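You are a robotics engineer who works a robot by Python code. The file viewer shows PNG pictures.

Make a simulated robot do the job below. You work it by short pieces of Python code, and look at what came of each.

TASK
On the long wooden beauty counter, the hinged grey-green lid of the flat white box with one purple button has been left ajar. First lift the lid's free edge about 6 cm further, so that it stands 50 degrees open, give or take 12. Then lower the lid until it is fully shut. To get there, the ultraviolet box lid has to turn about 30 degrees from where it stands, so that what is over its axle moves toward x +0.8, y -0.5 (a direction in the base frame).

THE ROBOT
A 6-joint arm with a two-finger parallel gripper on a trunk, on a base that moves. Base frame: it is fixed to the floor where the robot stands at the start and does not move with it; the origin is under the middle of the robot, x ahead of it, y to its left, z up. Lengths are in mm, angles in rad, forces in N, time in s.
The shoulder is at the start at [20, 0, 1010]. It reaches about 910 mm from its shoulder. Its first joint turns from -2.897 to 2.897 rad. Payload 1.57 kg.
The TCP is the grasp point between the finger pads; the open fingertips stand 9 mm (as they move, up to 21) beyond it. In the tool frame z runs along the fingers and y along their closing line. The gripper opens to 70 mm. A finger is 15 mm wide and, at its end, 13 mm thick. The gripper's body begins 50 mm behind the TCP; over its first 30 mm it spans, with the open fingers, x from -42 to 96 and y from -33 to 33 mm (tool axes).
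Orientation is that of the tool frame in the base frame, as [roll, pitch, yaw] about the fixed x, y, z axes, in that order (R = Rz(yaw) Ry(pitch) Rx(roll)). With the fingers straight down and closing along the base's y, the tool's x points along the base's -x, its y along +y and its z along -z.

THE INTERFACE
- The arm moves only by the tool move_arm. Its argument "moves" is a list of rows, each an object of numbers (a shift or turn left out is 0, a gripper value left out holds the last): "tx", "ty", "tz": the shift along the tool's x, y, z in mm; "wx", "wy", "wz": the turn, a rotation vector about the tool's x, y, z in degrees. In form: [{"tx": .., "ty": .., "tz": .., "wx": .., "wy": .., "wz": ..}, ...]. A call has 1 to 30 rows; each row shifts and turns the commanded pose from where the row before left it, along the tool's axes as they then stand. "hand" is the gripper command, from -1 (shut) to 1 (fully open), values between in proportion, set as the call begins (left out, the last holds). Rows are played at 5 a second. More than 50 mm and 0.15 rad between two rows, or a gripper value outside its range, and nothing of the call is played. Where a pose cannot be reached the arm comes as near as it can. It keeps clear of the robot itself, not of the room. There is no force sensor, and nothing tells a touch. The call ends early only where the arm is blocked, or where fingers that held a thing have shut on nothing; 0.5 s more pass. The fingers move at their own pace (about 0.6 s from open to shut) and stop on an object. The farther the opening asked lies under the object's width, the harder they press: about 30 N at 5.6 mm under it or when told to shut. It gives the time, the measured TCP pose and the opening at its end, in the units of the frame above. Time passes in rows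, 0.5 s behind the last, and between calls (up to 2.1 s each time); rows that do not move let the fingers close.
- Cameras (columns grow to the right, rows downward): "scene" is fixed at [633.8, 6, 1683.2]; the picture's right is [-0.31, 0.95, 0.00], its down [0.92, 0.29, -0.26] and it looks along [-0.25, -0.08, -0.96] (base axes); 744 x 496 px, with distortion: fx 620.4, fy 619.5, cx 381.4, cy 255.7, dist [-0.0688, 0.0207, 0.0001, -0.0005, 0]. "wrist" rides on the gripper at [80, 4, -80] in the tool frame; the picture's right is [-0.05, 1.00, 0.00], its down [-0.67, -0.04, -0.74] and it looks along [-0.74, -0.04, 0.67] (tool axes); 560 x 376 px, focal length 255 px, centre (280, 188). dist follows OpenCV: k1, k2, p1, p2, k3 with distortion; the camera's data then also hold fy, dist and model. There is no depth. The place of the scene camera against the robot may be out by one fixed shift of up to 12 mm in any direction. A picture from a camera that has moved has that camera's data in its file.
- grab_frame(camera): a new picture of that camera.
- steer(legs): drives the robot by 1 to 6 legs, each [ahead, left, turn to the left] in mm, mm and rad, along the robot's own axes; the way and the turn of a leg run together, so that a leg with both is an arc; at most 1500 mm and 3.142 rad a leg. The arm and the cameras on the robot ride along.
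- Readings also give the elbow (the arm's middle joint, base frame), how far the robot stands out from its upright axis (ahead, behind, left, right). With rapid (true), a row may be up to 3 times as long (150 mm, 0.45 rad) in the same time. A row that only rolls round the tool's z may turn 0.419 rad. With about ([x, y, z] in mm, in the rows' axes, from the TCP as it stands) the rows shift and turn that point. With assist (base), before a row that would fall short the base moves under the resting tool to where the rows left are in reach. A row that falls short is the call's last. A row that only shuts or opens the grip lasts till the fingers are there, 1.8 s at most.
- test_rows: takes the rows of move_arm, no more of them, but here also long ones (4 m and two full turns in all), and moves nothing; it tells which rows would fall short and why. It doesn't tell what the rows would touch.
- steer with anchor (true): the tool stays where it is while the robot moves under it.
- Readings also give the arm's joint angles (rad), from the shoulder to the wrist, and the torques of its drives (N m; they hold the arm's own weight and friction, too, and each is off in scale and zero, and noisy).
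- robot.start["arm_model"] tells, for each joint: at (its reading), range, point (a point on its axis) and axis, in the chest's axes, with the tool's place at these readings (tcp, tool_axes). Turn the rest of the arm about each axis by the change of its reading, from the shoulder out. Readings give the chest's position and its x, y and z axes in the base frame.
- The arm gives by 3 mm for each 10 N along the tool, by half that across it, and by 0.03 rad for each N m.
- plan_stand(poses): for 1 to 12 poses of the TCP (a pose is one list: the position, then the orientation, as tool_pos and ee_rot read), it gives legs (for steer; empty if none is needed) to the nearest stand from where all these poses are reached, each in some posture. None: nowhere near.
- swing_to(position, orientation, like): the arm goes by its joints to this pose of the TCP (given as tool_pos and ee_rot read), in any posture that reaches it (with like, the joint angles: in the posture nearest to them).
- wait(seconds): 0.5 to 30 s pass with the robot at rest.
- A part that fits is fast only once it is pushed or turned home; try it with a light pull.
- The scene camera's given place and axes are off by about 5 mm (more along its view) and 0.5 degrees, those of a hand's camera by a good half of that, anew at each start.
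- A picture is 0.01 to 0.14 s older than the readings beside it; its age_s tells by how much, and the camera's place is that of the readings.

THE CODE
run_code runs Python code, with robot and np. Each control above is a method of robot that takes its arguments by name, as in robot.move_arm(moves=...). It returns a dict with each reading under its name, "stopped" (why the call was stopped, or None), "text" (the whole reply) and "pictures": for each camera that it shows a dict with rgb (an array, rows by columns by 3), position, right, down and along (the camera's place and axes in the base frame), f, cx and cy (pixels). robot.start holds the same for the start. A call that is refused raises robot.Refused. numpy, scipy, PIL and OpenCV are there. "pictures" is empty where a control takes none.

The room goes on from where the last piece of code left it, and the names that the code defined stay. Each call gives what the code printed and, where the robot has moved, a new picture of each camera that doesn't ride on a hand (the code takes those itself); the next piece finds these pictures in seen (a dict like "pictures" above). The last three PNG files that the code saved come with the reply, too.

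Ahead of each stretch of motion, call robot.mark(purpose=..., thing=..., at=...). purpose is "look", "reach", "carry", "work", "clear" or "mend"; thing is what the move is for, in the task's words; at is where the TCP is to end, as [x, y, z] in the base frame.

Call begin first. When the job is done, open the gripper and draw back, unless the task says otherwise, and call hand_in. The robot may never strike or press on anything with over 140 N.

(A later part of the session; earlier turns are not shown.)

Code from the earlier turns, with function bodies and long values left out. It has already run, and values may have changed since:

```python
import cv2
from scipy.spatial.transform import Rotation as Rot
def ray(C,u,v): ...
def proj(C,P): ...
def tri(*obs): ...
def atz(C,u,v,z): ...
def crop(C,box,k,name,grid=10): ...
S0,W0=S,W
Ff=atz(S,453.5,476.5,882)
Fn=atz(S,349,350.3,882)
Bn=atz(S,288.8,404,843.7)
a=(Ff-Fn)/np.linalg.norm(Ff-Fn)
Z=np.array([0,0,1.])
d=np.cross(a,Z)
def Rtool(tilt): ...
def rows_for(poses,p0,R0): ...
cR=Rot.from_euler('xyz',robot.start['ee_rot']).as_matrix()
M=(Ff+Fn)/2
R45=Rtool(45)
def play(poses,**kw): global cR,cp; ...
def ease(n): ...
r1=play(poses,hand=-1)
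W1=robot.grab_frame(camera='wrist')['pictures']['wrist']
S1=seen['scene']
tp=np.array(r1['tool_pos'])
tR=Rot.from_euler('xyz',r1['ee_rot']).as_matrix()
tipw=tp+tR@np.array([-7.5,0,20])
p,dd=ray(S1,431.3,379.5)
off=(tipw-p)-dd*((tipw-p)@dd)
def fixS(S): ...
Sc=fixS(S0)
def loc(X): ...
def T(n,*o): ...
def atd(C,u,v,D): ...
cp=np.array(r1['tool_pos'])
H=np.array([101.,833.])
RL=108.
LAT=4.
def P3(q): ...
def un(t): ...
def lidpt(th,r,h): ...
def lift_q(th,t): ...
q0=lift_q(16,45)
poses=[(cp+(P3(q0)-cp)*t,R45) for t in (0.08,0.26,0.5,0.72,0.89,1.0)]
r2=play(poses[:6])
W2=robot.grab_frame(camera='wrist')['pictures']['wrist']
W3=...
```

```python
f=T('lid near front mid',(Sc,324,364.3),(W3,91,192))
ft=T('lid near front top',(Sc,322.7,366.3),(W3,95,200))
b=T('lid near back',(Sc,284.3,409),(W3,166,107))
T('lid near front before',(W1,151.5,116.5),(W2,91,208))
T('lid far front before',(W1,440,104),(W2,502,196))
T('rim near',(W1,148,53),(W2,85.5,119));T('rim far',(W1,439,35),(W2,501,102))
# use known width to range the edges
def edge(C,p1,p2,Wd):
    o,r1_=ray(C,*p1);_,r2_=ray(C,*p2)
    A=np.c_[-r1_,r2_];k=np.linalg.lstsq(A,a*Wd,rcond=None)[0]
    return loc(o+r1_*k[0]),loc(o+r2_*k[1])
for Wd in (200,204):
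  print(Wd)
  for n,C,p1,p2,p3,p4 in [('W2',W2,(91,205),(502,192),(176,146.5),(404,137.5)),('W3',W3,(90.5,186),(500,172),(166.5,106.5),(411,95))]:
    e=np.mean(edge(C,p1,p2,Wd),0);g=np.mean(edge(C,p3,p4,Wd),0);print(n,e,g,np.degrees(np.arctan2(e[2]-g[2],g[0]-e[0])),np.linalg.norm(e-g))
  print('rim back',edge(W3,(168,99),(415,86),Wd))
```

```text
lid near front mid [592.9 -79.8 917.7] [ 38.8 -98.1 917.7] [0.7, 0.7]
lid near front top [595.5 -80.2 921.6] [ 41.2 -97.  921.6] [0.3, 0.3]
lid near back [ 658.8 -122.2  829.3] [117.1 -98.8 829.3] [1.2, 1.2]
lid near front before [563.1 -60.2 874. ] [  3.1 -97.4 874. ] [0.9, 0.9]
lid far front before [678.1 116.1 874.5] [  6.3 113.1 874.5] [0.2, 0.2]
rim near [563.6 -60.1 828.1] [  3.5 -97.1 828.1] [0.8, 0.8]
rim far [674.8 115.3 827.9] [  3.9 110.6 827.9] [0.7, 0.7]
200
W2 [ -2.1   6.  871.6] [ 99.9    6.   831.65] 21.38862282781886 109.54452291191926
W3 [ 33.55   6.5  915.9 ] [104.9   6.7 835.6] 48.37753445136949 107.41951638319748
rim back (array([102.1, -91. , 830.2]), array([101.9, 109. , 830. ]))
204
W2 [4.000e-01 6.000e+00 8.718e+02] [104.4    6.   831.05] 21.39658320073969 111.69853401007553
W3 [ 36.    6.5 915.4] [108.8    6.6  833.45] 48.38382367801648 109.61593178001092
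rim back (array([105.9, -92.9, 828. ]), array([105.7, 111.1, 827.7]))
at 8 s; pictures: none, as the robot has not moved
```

```python
from scipy.interpolate import CubicSpline
H=np.array([112.,829.]);LAT=5.
def push_q(th,t,h,r=96): u,n=un(t);return lidpt(th,r,h)-20*u+7.5*n
qs=loc(cp)[[0,2]];qe=push_q(48.7,76,16.5)
keys=np.array([[*qs,58],[qs[0]-11,qs[1]+16,60],[qs[0]-5,qs[1]+34,64],[40,956,70],[58,949,74],[*qe,76]])
tt=np.r_[0,np.cumsum(np.linalg.norm(np.diff(keys[:,:2],axis=0),axis=1))];cs=CubicSpline(tt/tt[-1],keys,bc_type='natural')
path=cs(np.array([.06,.17,.29,.41,.53,.65,.77,.87,.95,1]))
lid=np.array([lidpt(48.7,r,h) for r in np.linspace(60,114.5,56) for h in np.linspace(0,10.5,8)])
for s_,z_,t in path:
    u,n=un(t);rel=lid-np.array([s_,z_]);dz=np.maximum(rel@u-20.5,0);dx=np.maximum(abs(rel@n)-7.5,0);print(round(s_,1),round(z_,1),round(t,1),'clear',np.hypot(dz,dx).min().round(1))
poses=[(P3(q[:2]),Rtool(q[2])) for q in path]
tr=robot.test_rows(moves=rows_for(poses,cp,cR))['text'];print(tr)
if 'every row' in tr:
    robot.mark(purpose='reach',thing='top face of the grey-green lid',at=poses[-1][0].round(1).tolist())
    r4=play(poses)
    W4=robot.grab_frame(camera='wrist')['pictures']['wrist'];crop(W4,(0,0,560,376),2,'w4.png',grid=40)
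    S4=robot.grab_frame(camera='scene')['pictures']['scene'];crop(S4,(270,330,470,496),6,'s4.png')
```

```text
18.5 921.8 58.5 clear 4.3
12.6 930.7 59.6 clear 7.2
12.4 942.3 61.6 clear 14.7
18.9 952.3 64.4 clear 18.0
29.6 956.2 67.5 clear 16.8
42.2 955.7 70.5 clear 12.2
53.9 952.3 73.0 clear 11.9
60.1 945.8 74.6 clear 11.9
62.5 938.4 75.5 clear 8.6
63.5 933.2 76.0 clear 5.8
every row is in reach
time: 10.9
tool_pos: [669.9, -6.4, 932.8]
ee_rot: [-3.141, 0.247, 2.58]
width: 0.0
joint angles: [-0.03, 0.744, 0.0, 1.304, -0.178, 0.895, 0.689]
joint torques: [-0.68, -23.21, -0.7, -7.23, -0.34, -0.24, 0.16]
elbow: [294.0, 7.6, 1253.1]
joints allow a turn about the tool's z of: [2.269, -3.665]
robot x, y, heading: [0.1, 1.5, -0.003]
stands out: [700.0, 374.0, 321.0, 322.0]
chest position: [2.5, 1.2, 1009.6]
chest axes: [[1.0, 0.0, -0.0017], [0.0, 1.0, -0.0007], [0.0017, 0.0007, 1.0]]
stopped None cmd [668.8  -5.8 933.2] err [ 1.1 -0.6 -0.4] [ 0.02 -0.15 -0.07]
at 11 s; pictures: scene, w4.png, s4.png
```

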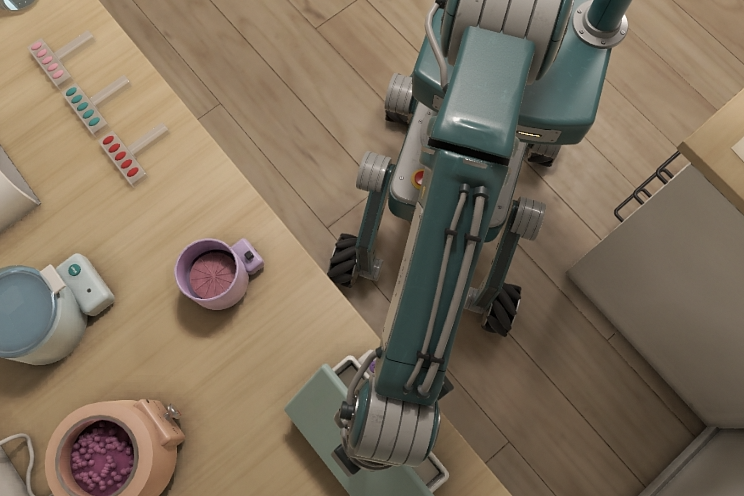

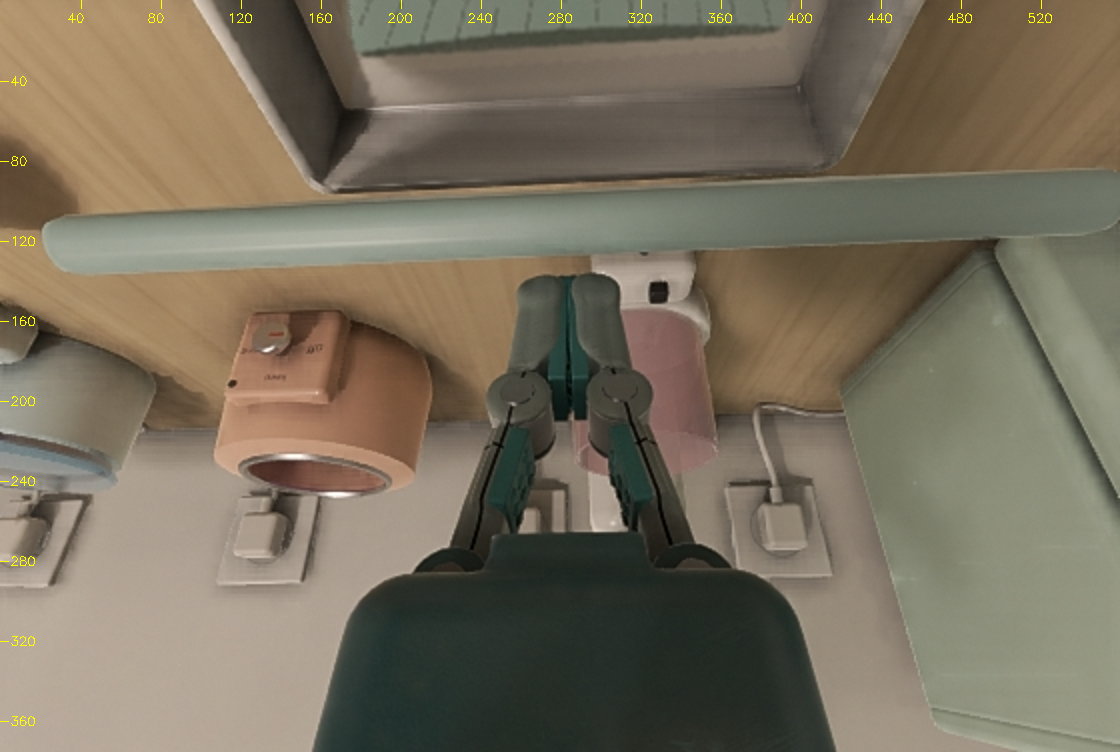

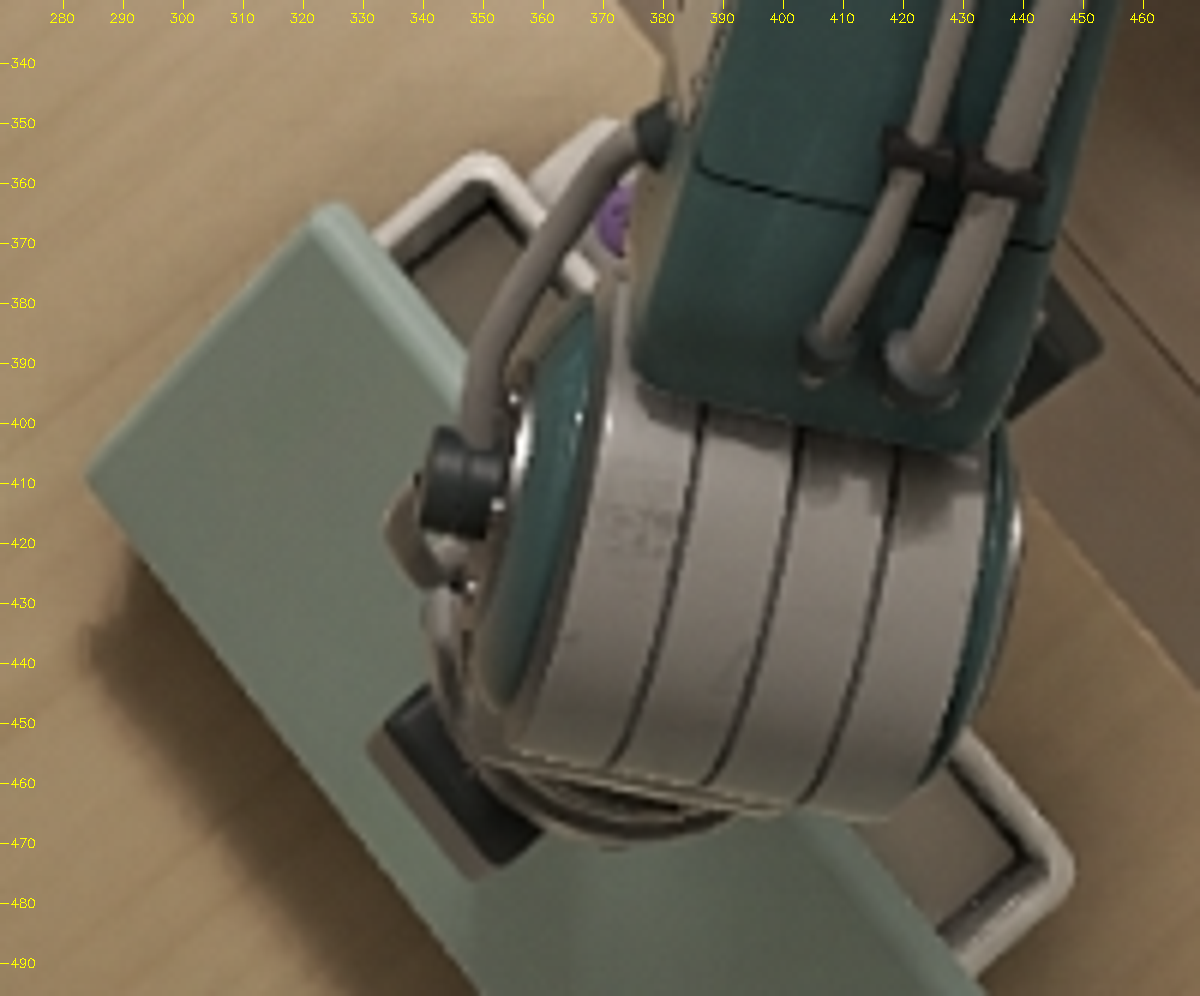

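```python
ths=[50,46,41,35.5,30,24.5,19,14,9.5,5.5,2.5,0.3,-1.3]
poses=[]
for th in ths:
    f=(52-th)/53.3;t=76-4*f
    poses.append((P3(push_q(th,t,10.5,r=96.5-2*f)),Rtool(t)))
tr=robot.test_rows(moves=rows_for(poses,cp,cR))['text'];print(tr,loc(poses[-1][0]))
if 'every row' in tr:
    robot.mark(purpose='work',thing='lower the grey-green lid until it is shut',at=poses[-1][0].round(1).tolist())
    r5=play(poses)
    W5=robot.grab_frame(camera='wrist')['pictures']['wrist'];crop(W5,(0,0,560,376),2,'w5.png',grid=40)
    S5=robot.grab_frame(camera='scene')['pictures']['scene'];crop(S5,(270,330,470,496),6,'s5.png')
```

```text
every row is in reach [ 18.2   5.  858.7]
time: 13.6
tool_pos: [632.6, 18.5, 864.5]
ee_rot: [3.138, 0.318, 2.577]
width: 0.0
joint angles: [-0.087, 0.724, 0.0, 1.571, -0.332, 0.611, 0.901]
joint torques: [-0.17, -15.16, -0.73, -3.4, 0.11, 0.19, 0.07]
elbow: [290.7, 21.0, 1257.3]
joints allow a turn about the tool's z of: [2.094, -3.84]
robot x, y, heading: [0.2, 1.5, -0.003]
stands out: [658.0, 374.0, 321.0, 322.0]
chest position: [2.1, 1.1, 1009.6]
chest axes: [[1.0, -0.0001, -0.0012], [0.0001, 1.0, -0.0007], [0.0012, 0.0007, 1.0]]
stopped None cmd [630.6  18.3 858.7] err [2.  0.2 5.8] [-0.18 -0.22  0.09]
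at 14 s; pictures: scene, w5.png, s5.png
```

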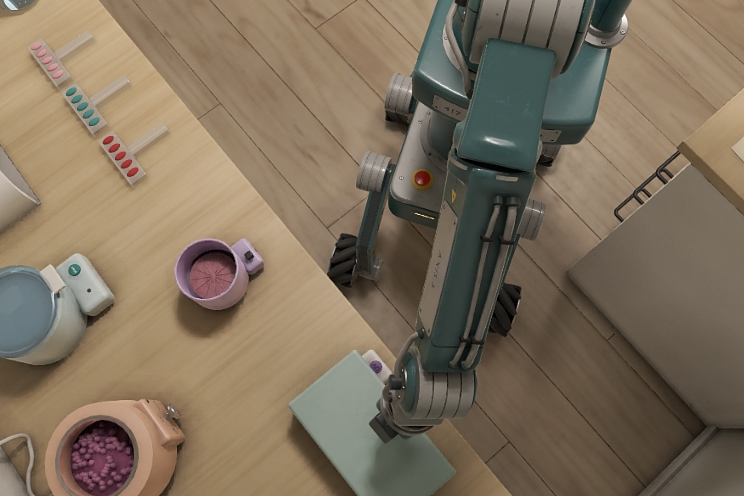

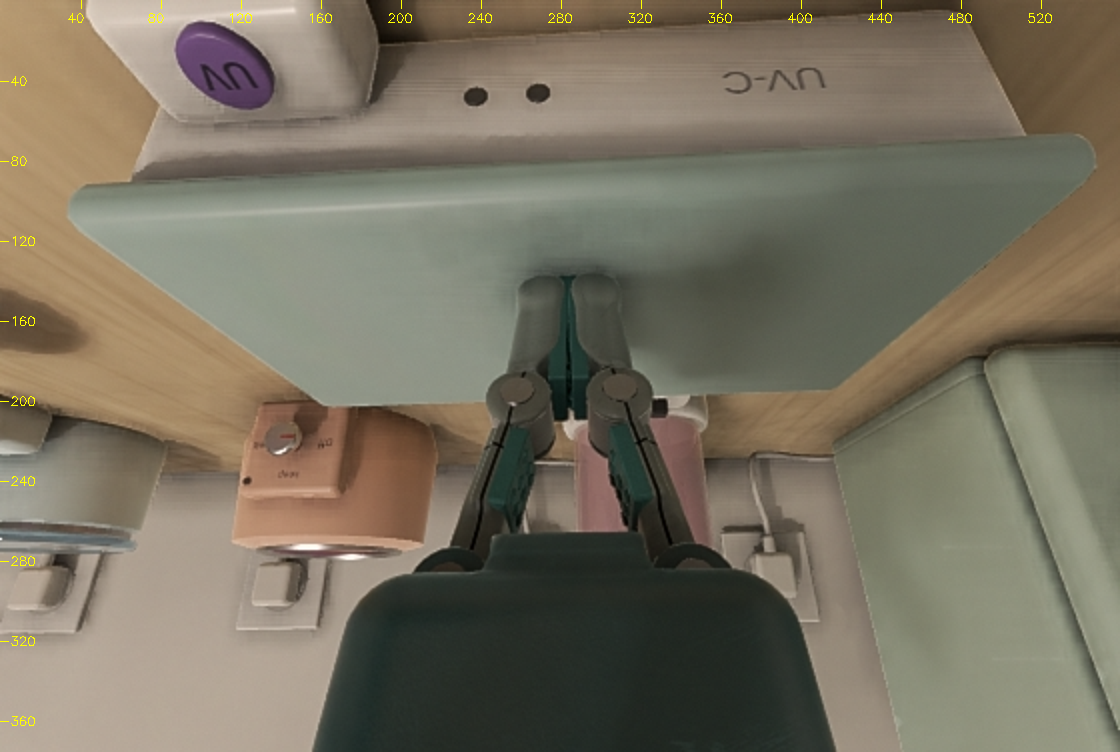

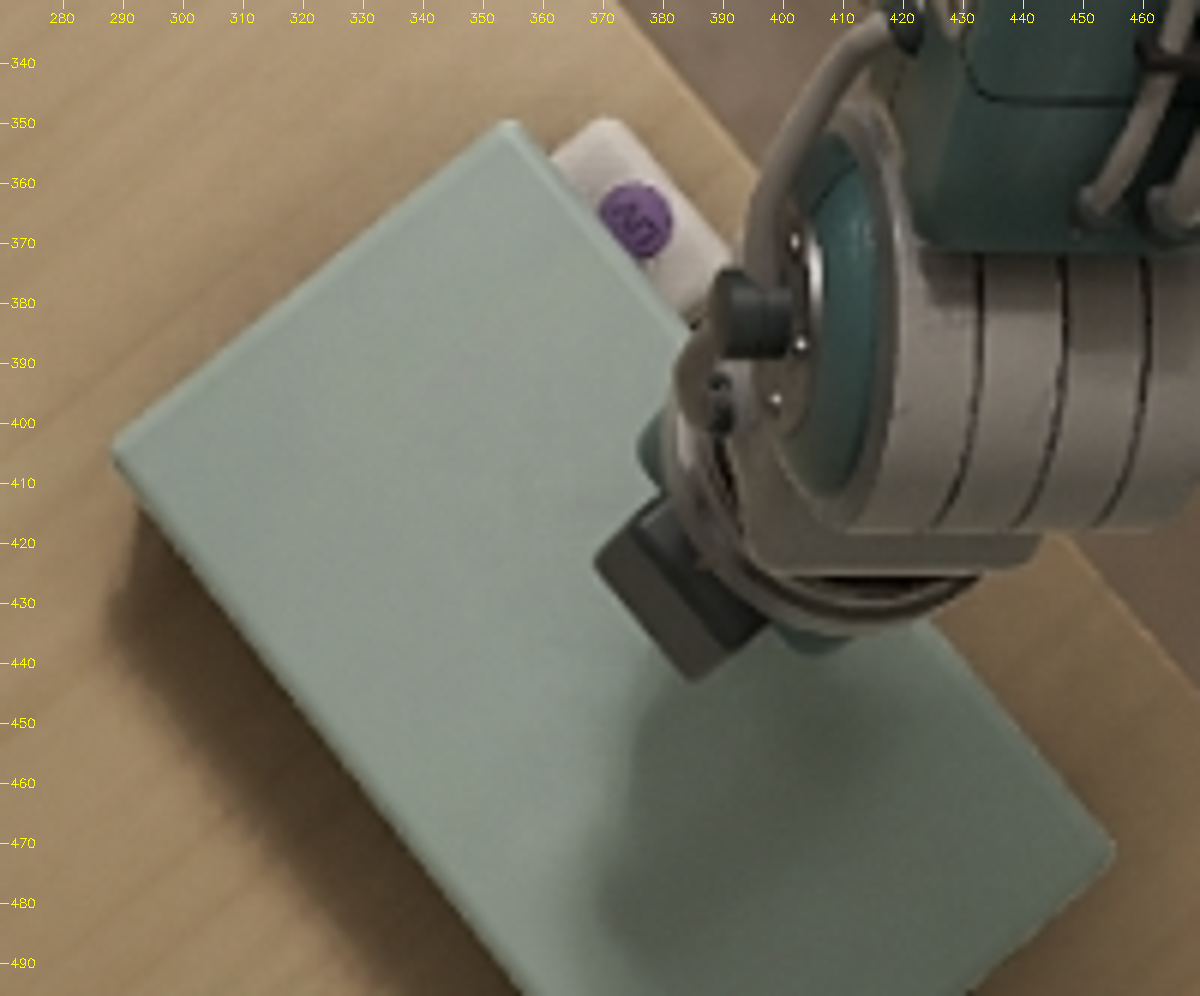

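```python
crop(W5,(20,70,180,215),6,'a.png');crop(W5,(400,55,560,205),6,'b.png')
T('front near top',(Sc,354.5,351),(W5,37,106));T('front far top',(Sc,454.5,471.5),(W5,545,83))
T('back near top',(Sc,288.7,405),(W5,161,202.5))
for Wd in (200,204):
    e=np.mean(edge(W5,(34,107),(547,84),Wd),0);g=np.mean(edge(W5,(160,202.5),(418,193.5),Wd),0);print(e,g,np.degrees(np.arctan2(e[2]-g[2],g[0]-e[0])))
# side-edge vanishing direction, from sub-pixel edge fits
def fitline(C,p1,p2,half=5):
    im=C['rgb'].astype(float);g=im[...,1]-im[...,0];g=cv2.GaussianBlur(g,(0,0),0.8)
    from scipy.ndimage import map_coordinates as mc
    p1,p2=np.array(p1,float),np.array(p2,float);t=(p2-p1)/np.linalg.norm(p2-p1);n=np.array([-t[1],t[0]]);R=[]
    for f in np.linspace(.05,.95,50):
        ss=np.linspace(-half,half,81);P=p1+(p2-p1)*f+ss[:,None]*n;v=mc(g,[P[:,1],P[:,0]],order=1)
        R.append(ray(C,*P[np.argmin(abs(v-(v[:8].mean()+v[-8:].mean())/2))])[1])
    return np.linalg.svd(np.array(R))[2][-1]
def lidang(C,l1,l2):
    v=np.cross(fitline(C,*l1),fitline(C,*l2));v/=np.linalg.norm(v);v*=-np.sign(v@d);return np.degrees(np.arcsin(v[2])).round(2)
print('now',lidang(W5,((38,113),(158,201)),((543,90),(420,192))))
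print('open',lidang(W3,((94,182),(165,108)),((497,169),(413,97))))
print('start',lidang(W2,((95,201),(175,147)),((498,187),(406,139))))
```

```text
front near top [558.4 -55.6 838.4] [ -3.3 -96.  838.4] [0.7, 0.7]
front far top [666.8 117.4 841.2] [ -4.  108.1 841.2] [0.3, 0.3]
back near top [ 653.  -115.9  840.5] [108.8 -96.5 840.5] [0.2, 0.2]
[ -5.6    7.5  842.25] [102.15   6.7  843.25] -0.5317321076066224
[ -4.05   7.5  840.85] [105.85   6.6  841.8 ] -0.4952651033390792
now 0.44
open 47.73
start 20.71
at 14 s; pictures: a.png, b.png
```

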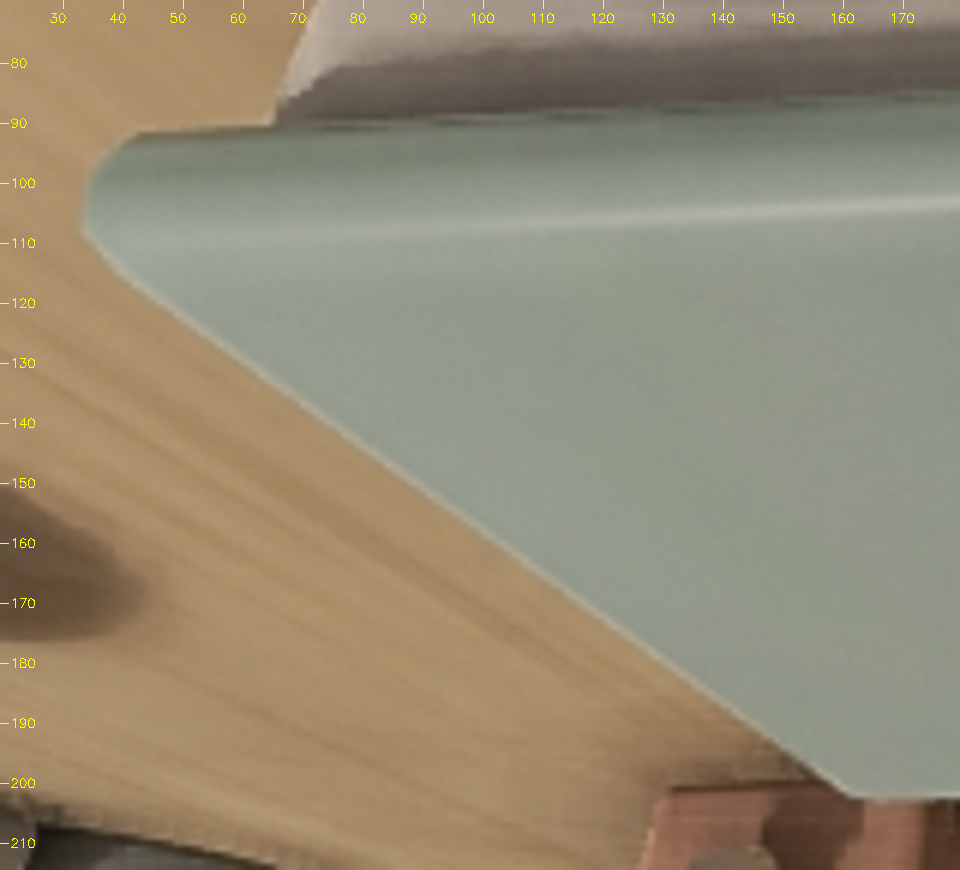

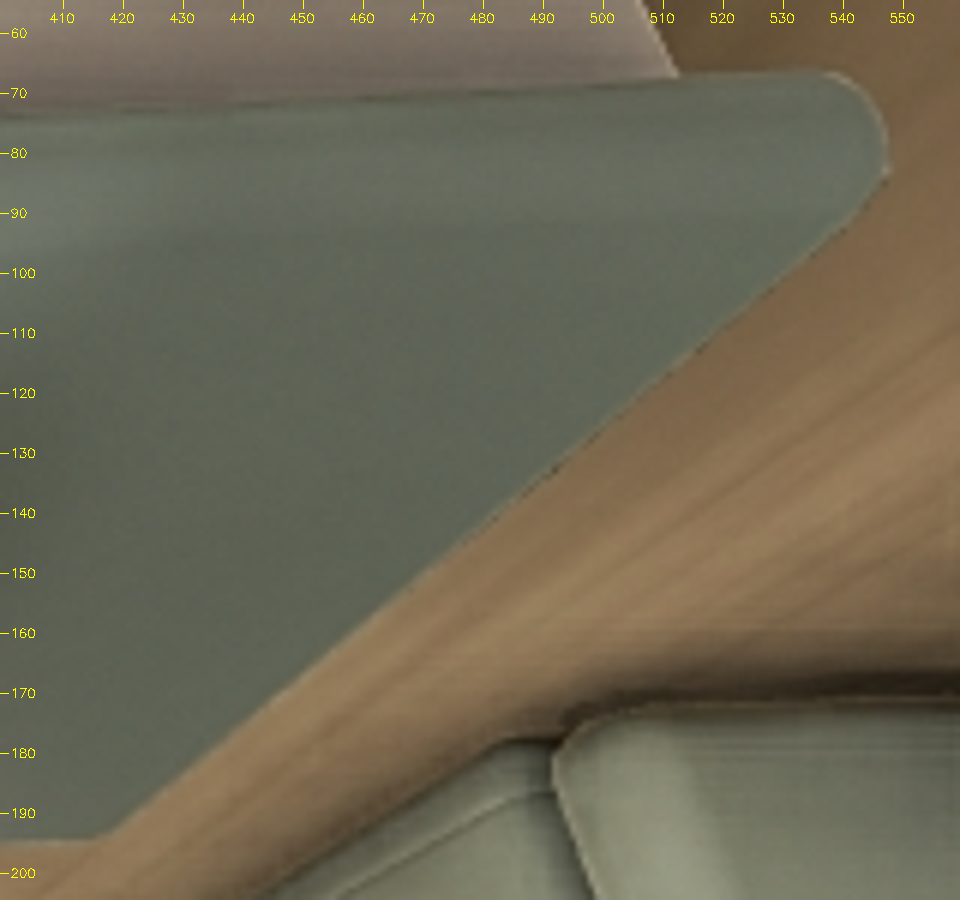

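```python
goal=cp+Z*105-d*75;c=cp+Z*55-d*12
poses=[((1-t)**2*cp+2*t*(1-t)*c+t*t*goal,cR) for t in (.14,.34,.56,.76,.92,1)]
robot.mark(purpose='clear',thing='the shut grey-green lid',at=goal.round(1).tolist())
r6=play(poses,hand=1)
W6=robot.grab_frame(camera='wrist')['pictures']['wrist'];crop(W6,(0,0,560,376),2,'w6.png',grid=40)
S6=robot.grab_frame(camera='scene')['pictures']['scene'];crop(S6,(270,330,470,496),6,'s6.png')
```

```text
time: 15.2
tool_pos: [566.8, 57.3, 964.4]
ee_rot: [-3.137, 0.316, 2.583]
width: 69.9
joint angles: [-0.176, 0.438, 0.0, 1.742, -0.314, 0.752, 0.946]
joint torques: [0.1, -17.28, -0.51, -7.23, -0.22, -0.01, 0.07]
elbow: [206.5, 32.6, 1322.8]
joints allow a turn about the tool's z of: [1.92, -3.84]
robot x, y, heading: [0.1, 1.5, -0.003]
stands out: [600.0, 374.0, 321.0, 322.0]
chest position: [2.1, 1.5, 1009.6]
chest axes: [[1.0, -0.0001, -0.0013], [0.0001, 1.0, -0.001], [0.0013, 0.001, 1.0]]
stopped None cmd [567.1  58.4 963.7] err [-0.3 -1.1  0.7] [ 0.19 -0.11 -0.23]
at 15 s; pictures: scene, w6.png, s6.png
```

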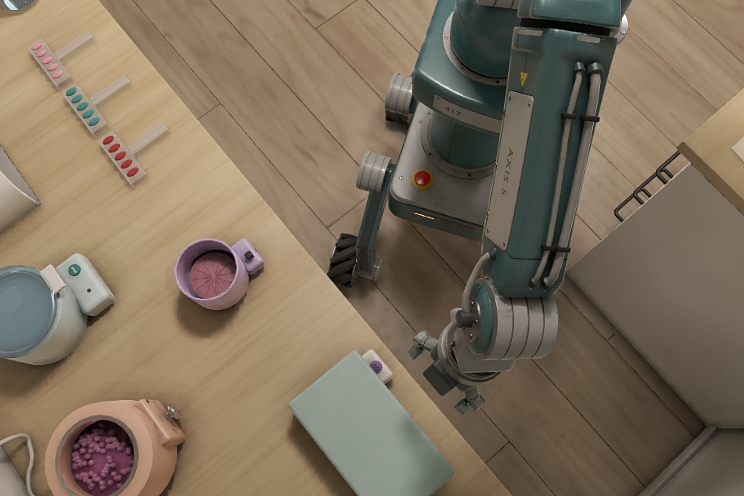

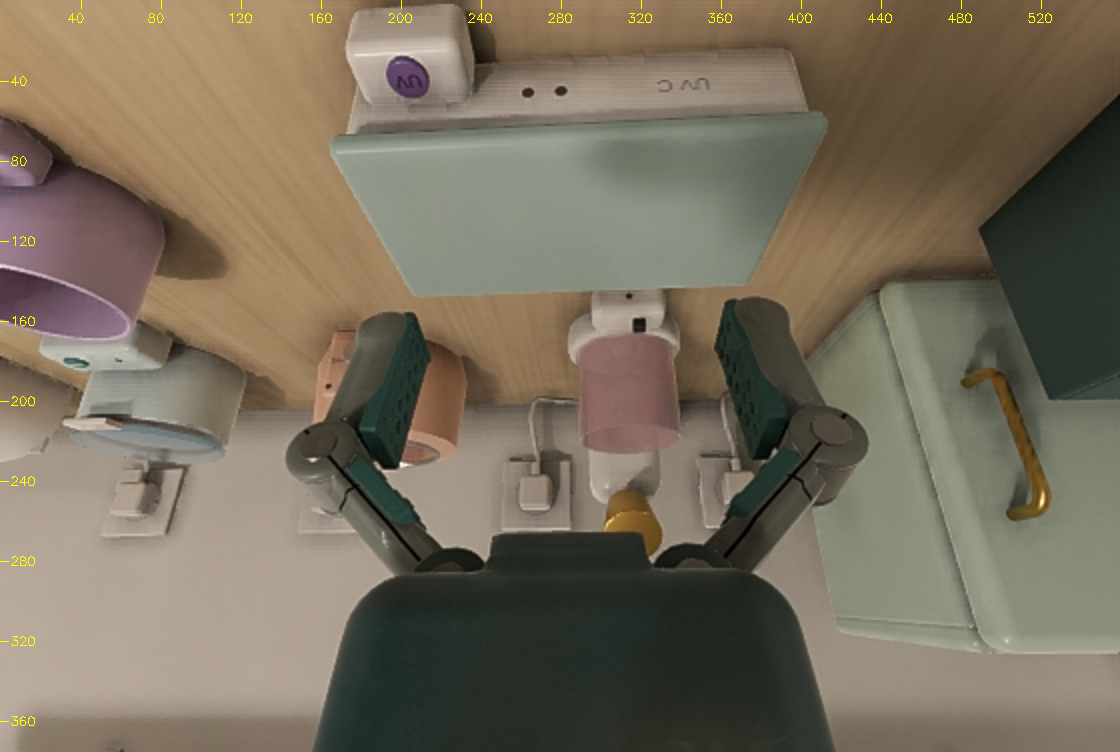

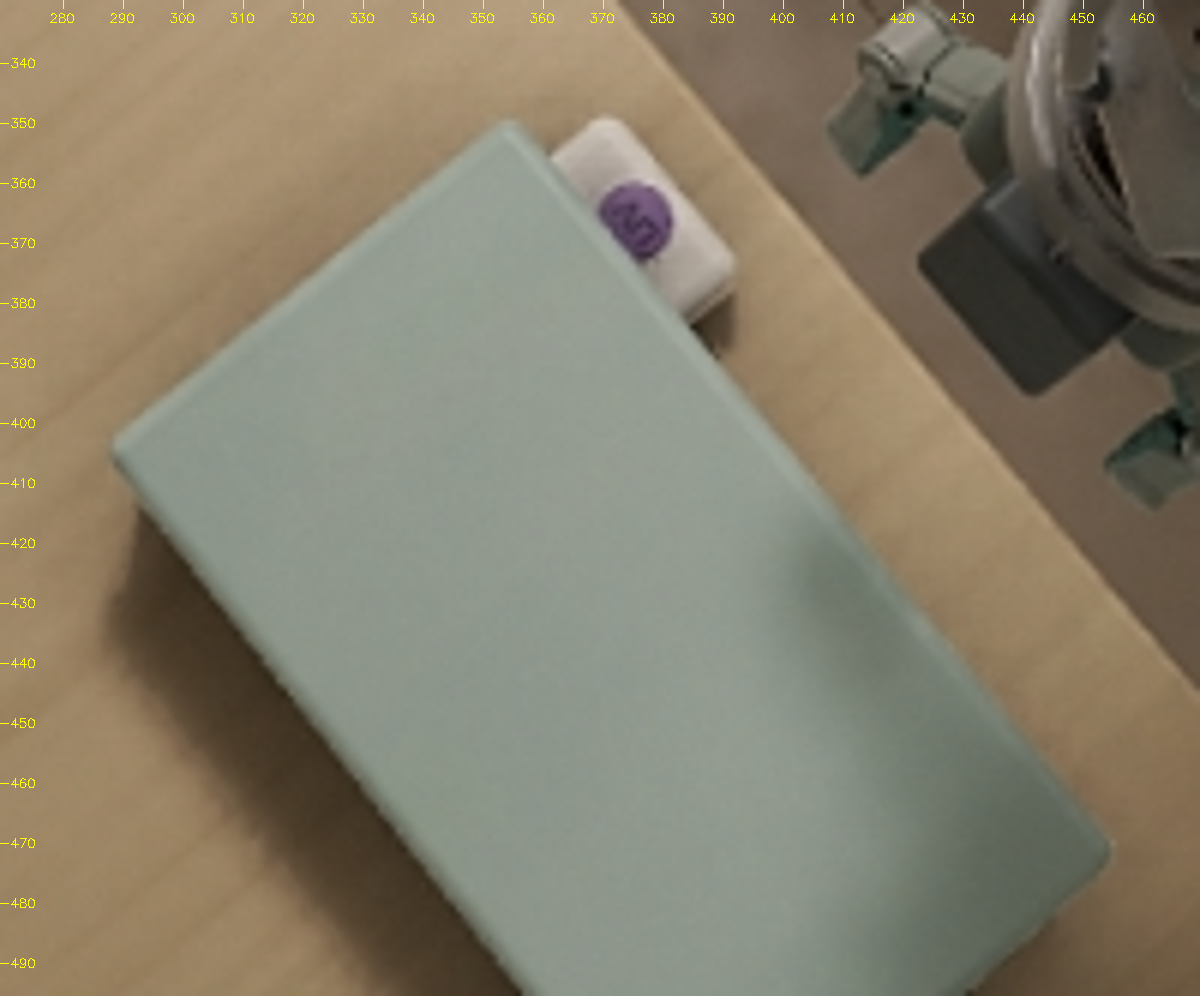

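```python
print(lidang(W6,((167,78),(206,146)),((412,65),(374,140))))
e=np.mean(edge(W6,(165,74),(413,62),204),0);g=np.mean(edge(W6,(207,148),(373.5,141.5),204),0);print(e,g)
T('front near top',(Sc,354.3,351),(W6,167,74));T('front far top',(Sc,454,471.5),(W6,411.5,62));T('back near top',(Sc,288.7,405),(W6,207.5,147.5))
```

```text
0.53
[ -5.4   8.6 841.3] [107.3    8.9  841.55]
front near top [559.1 -55.1 837.7] [ -3.  -95.2 837.7] [1.6, 1.6]
front far top [667.3 117.9 840.2] [ -3.8 108.8 840.2] [1.3, 1.3]
back near top [ 654.2 -115.1  839.3] [109.4 -95.2 839.3] [1.8, 1.8]
at 15 s; pictures: none, as the robot has not moved
```

Request:
hand_in()

```text
Handed in.
```

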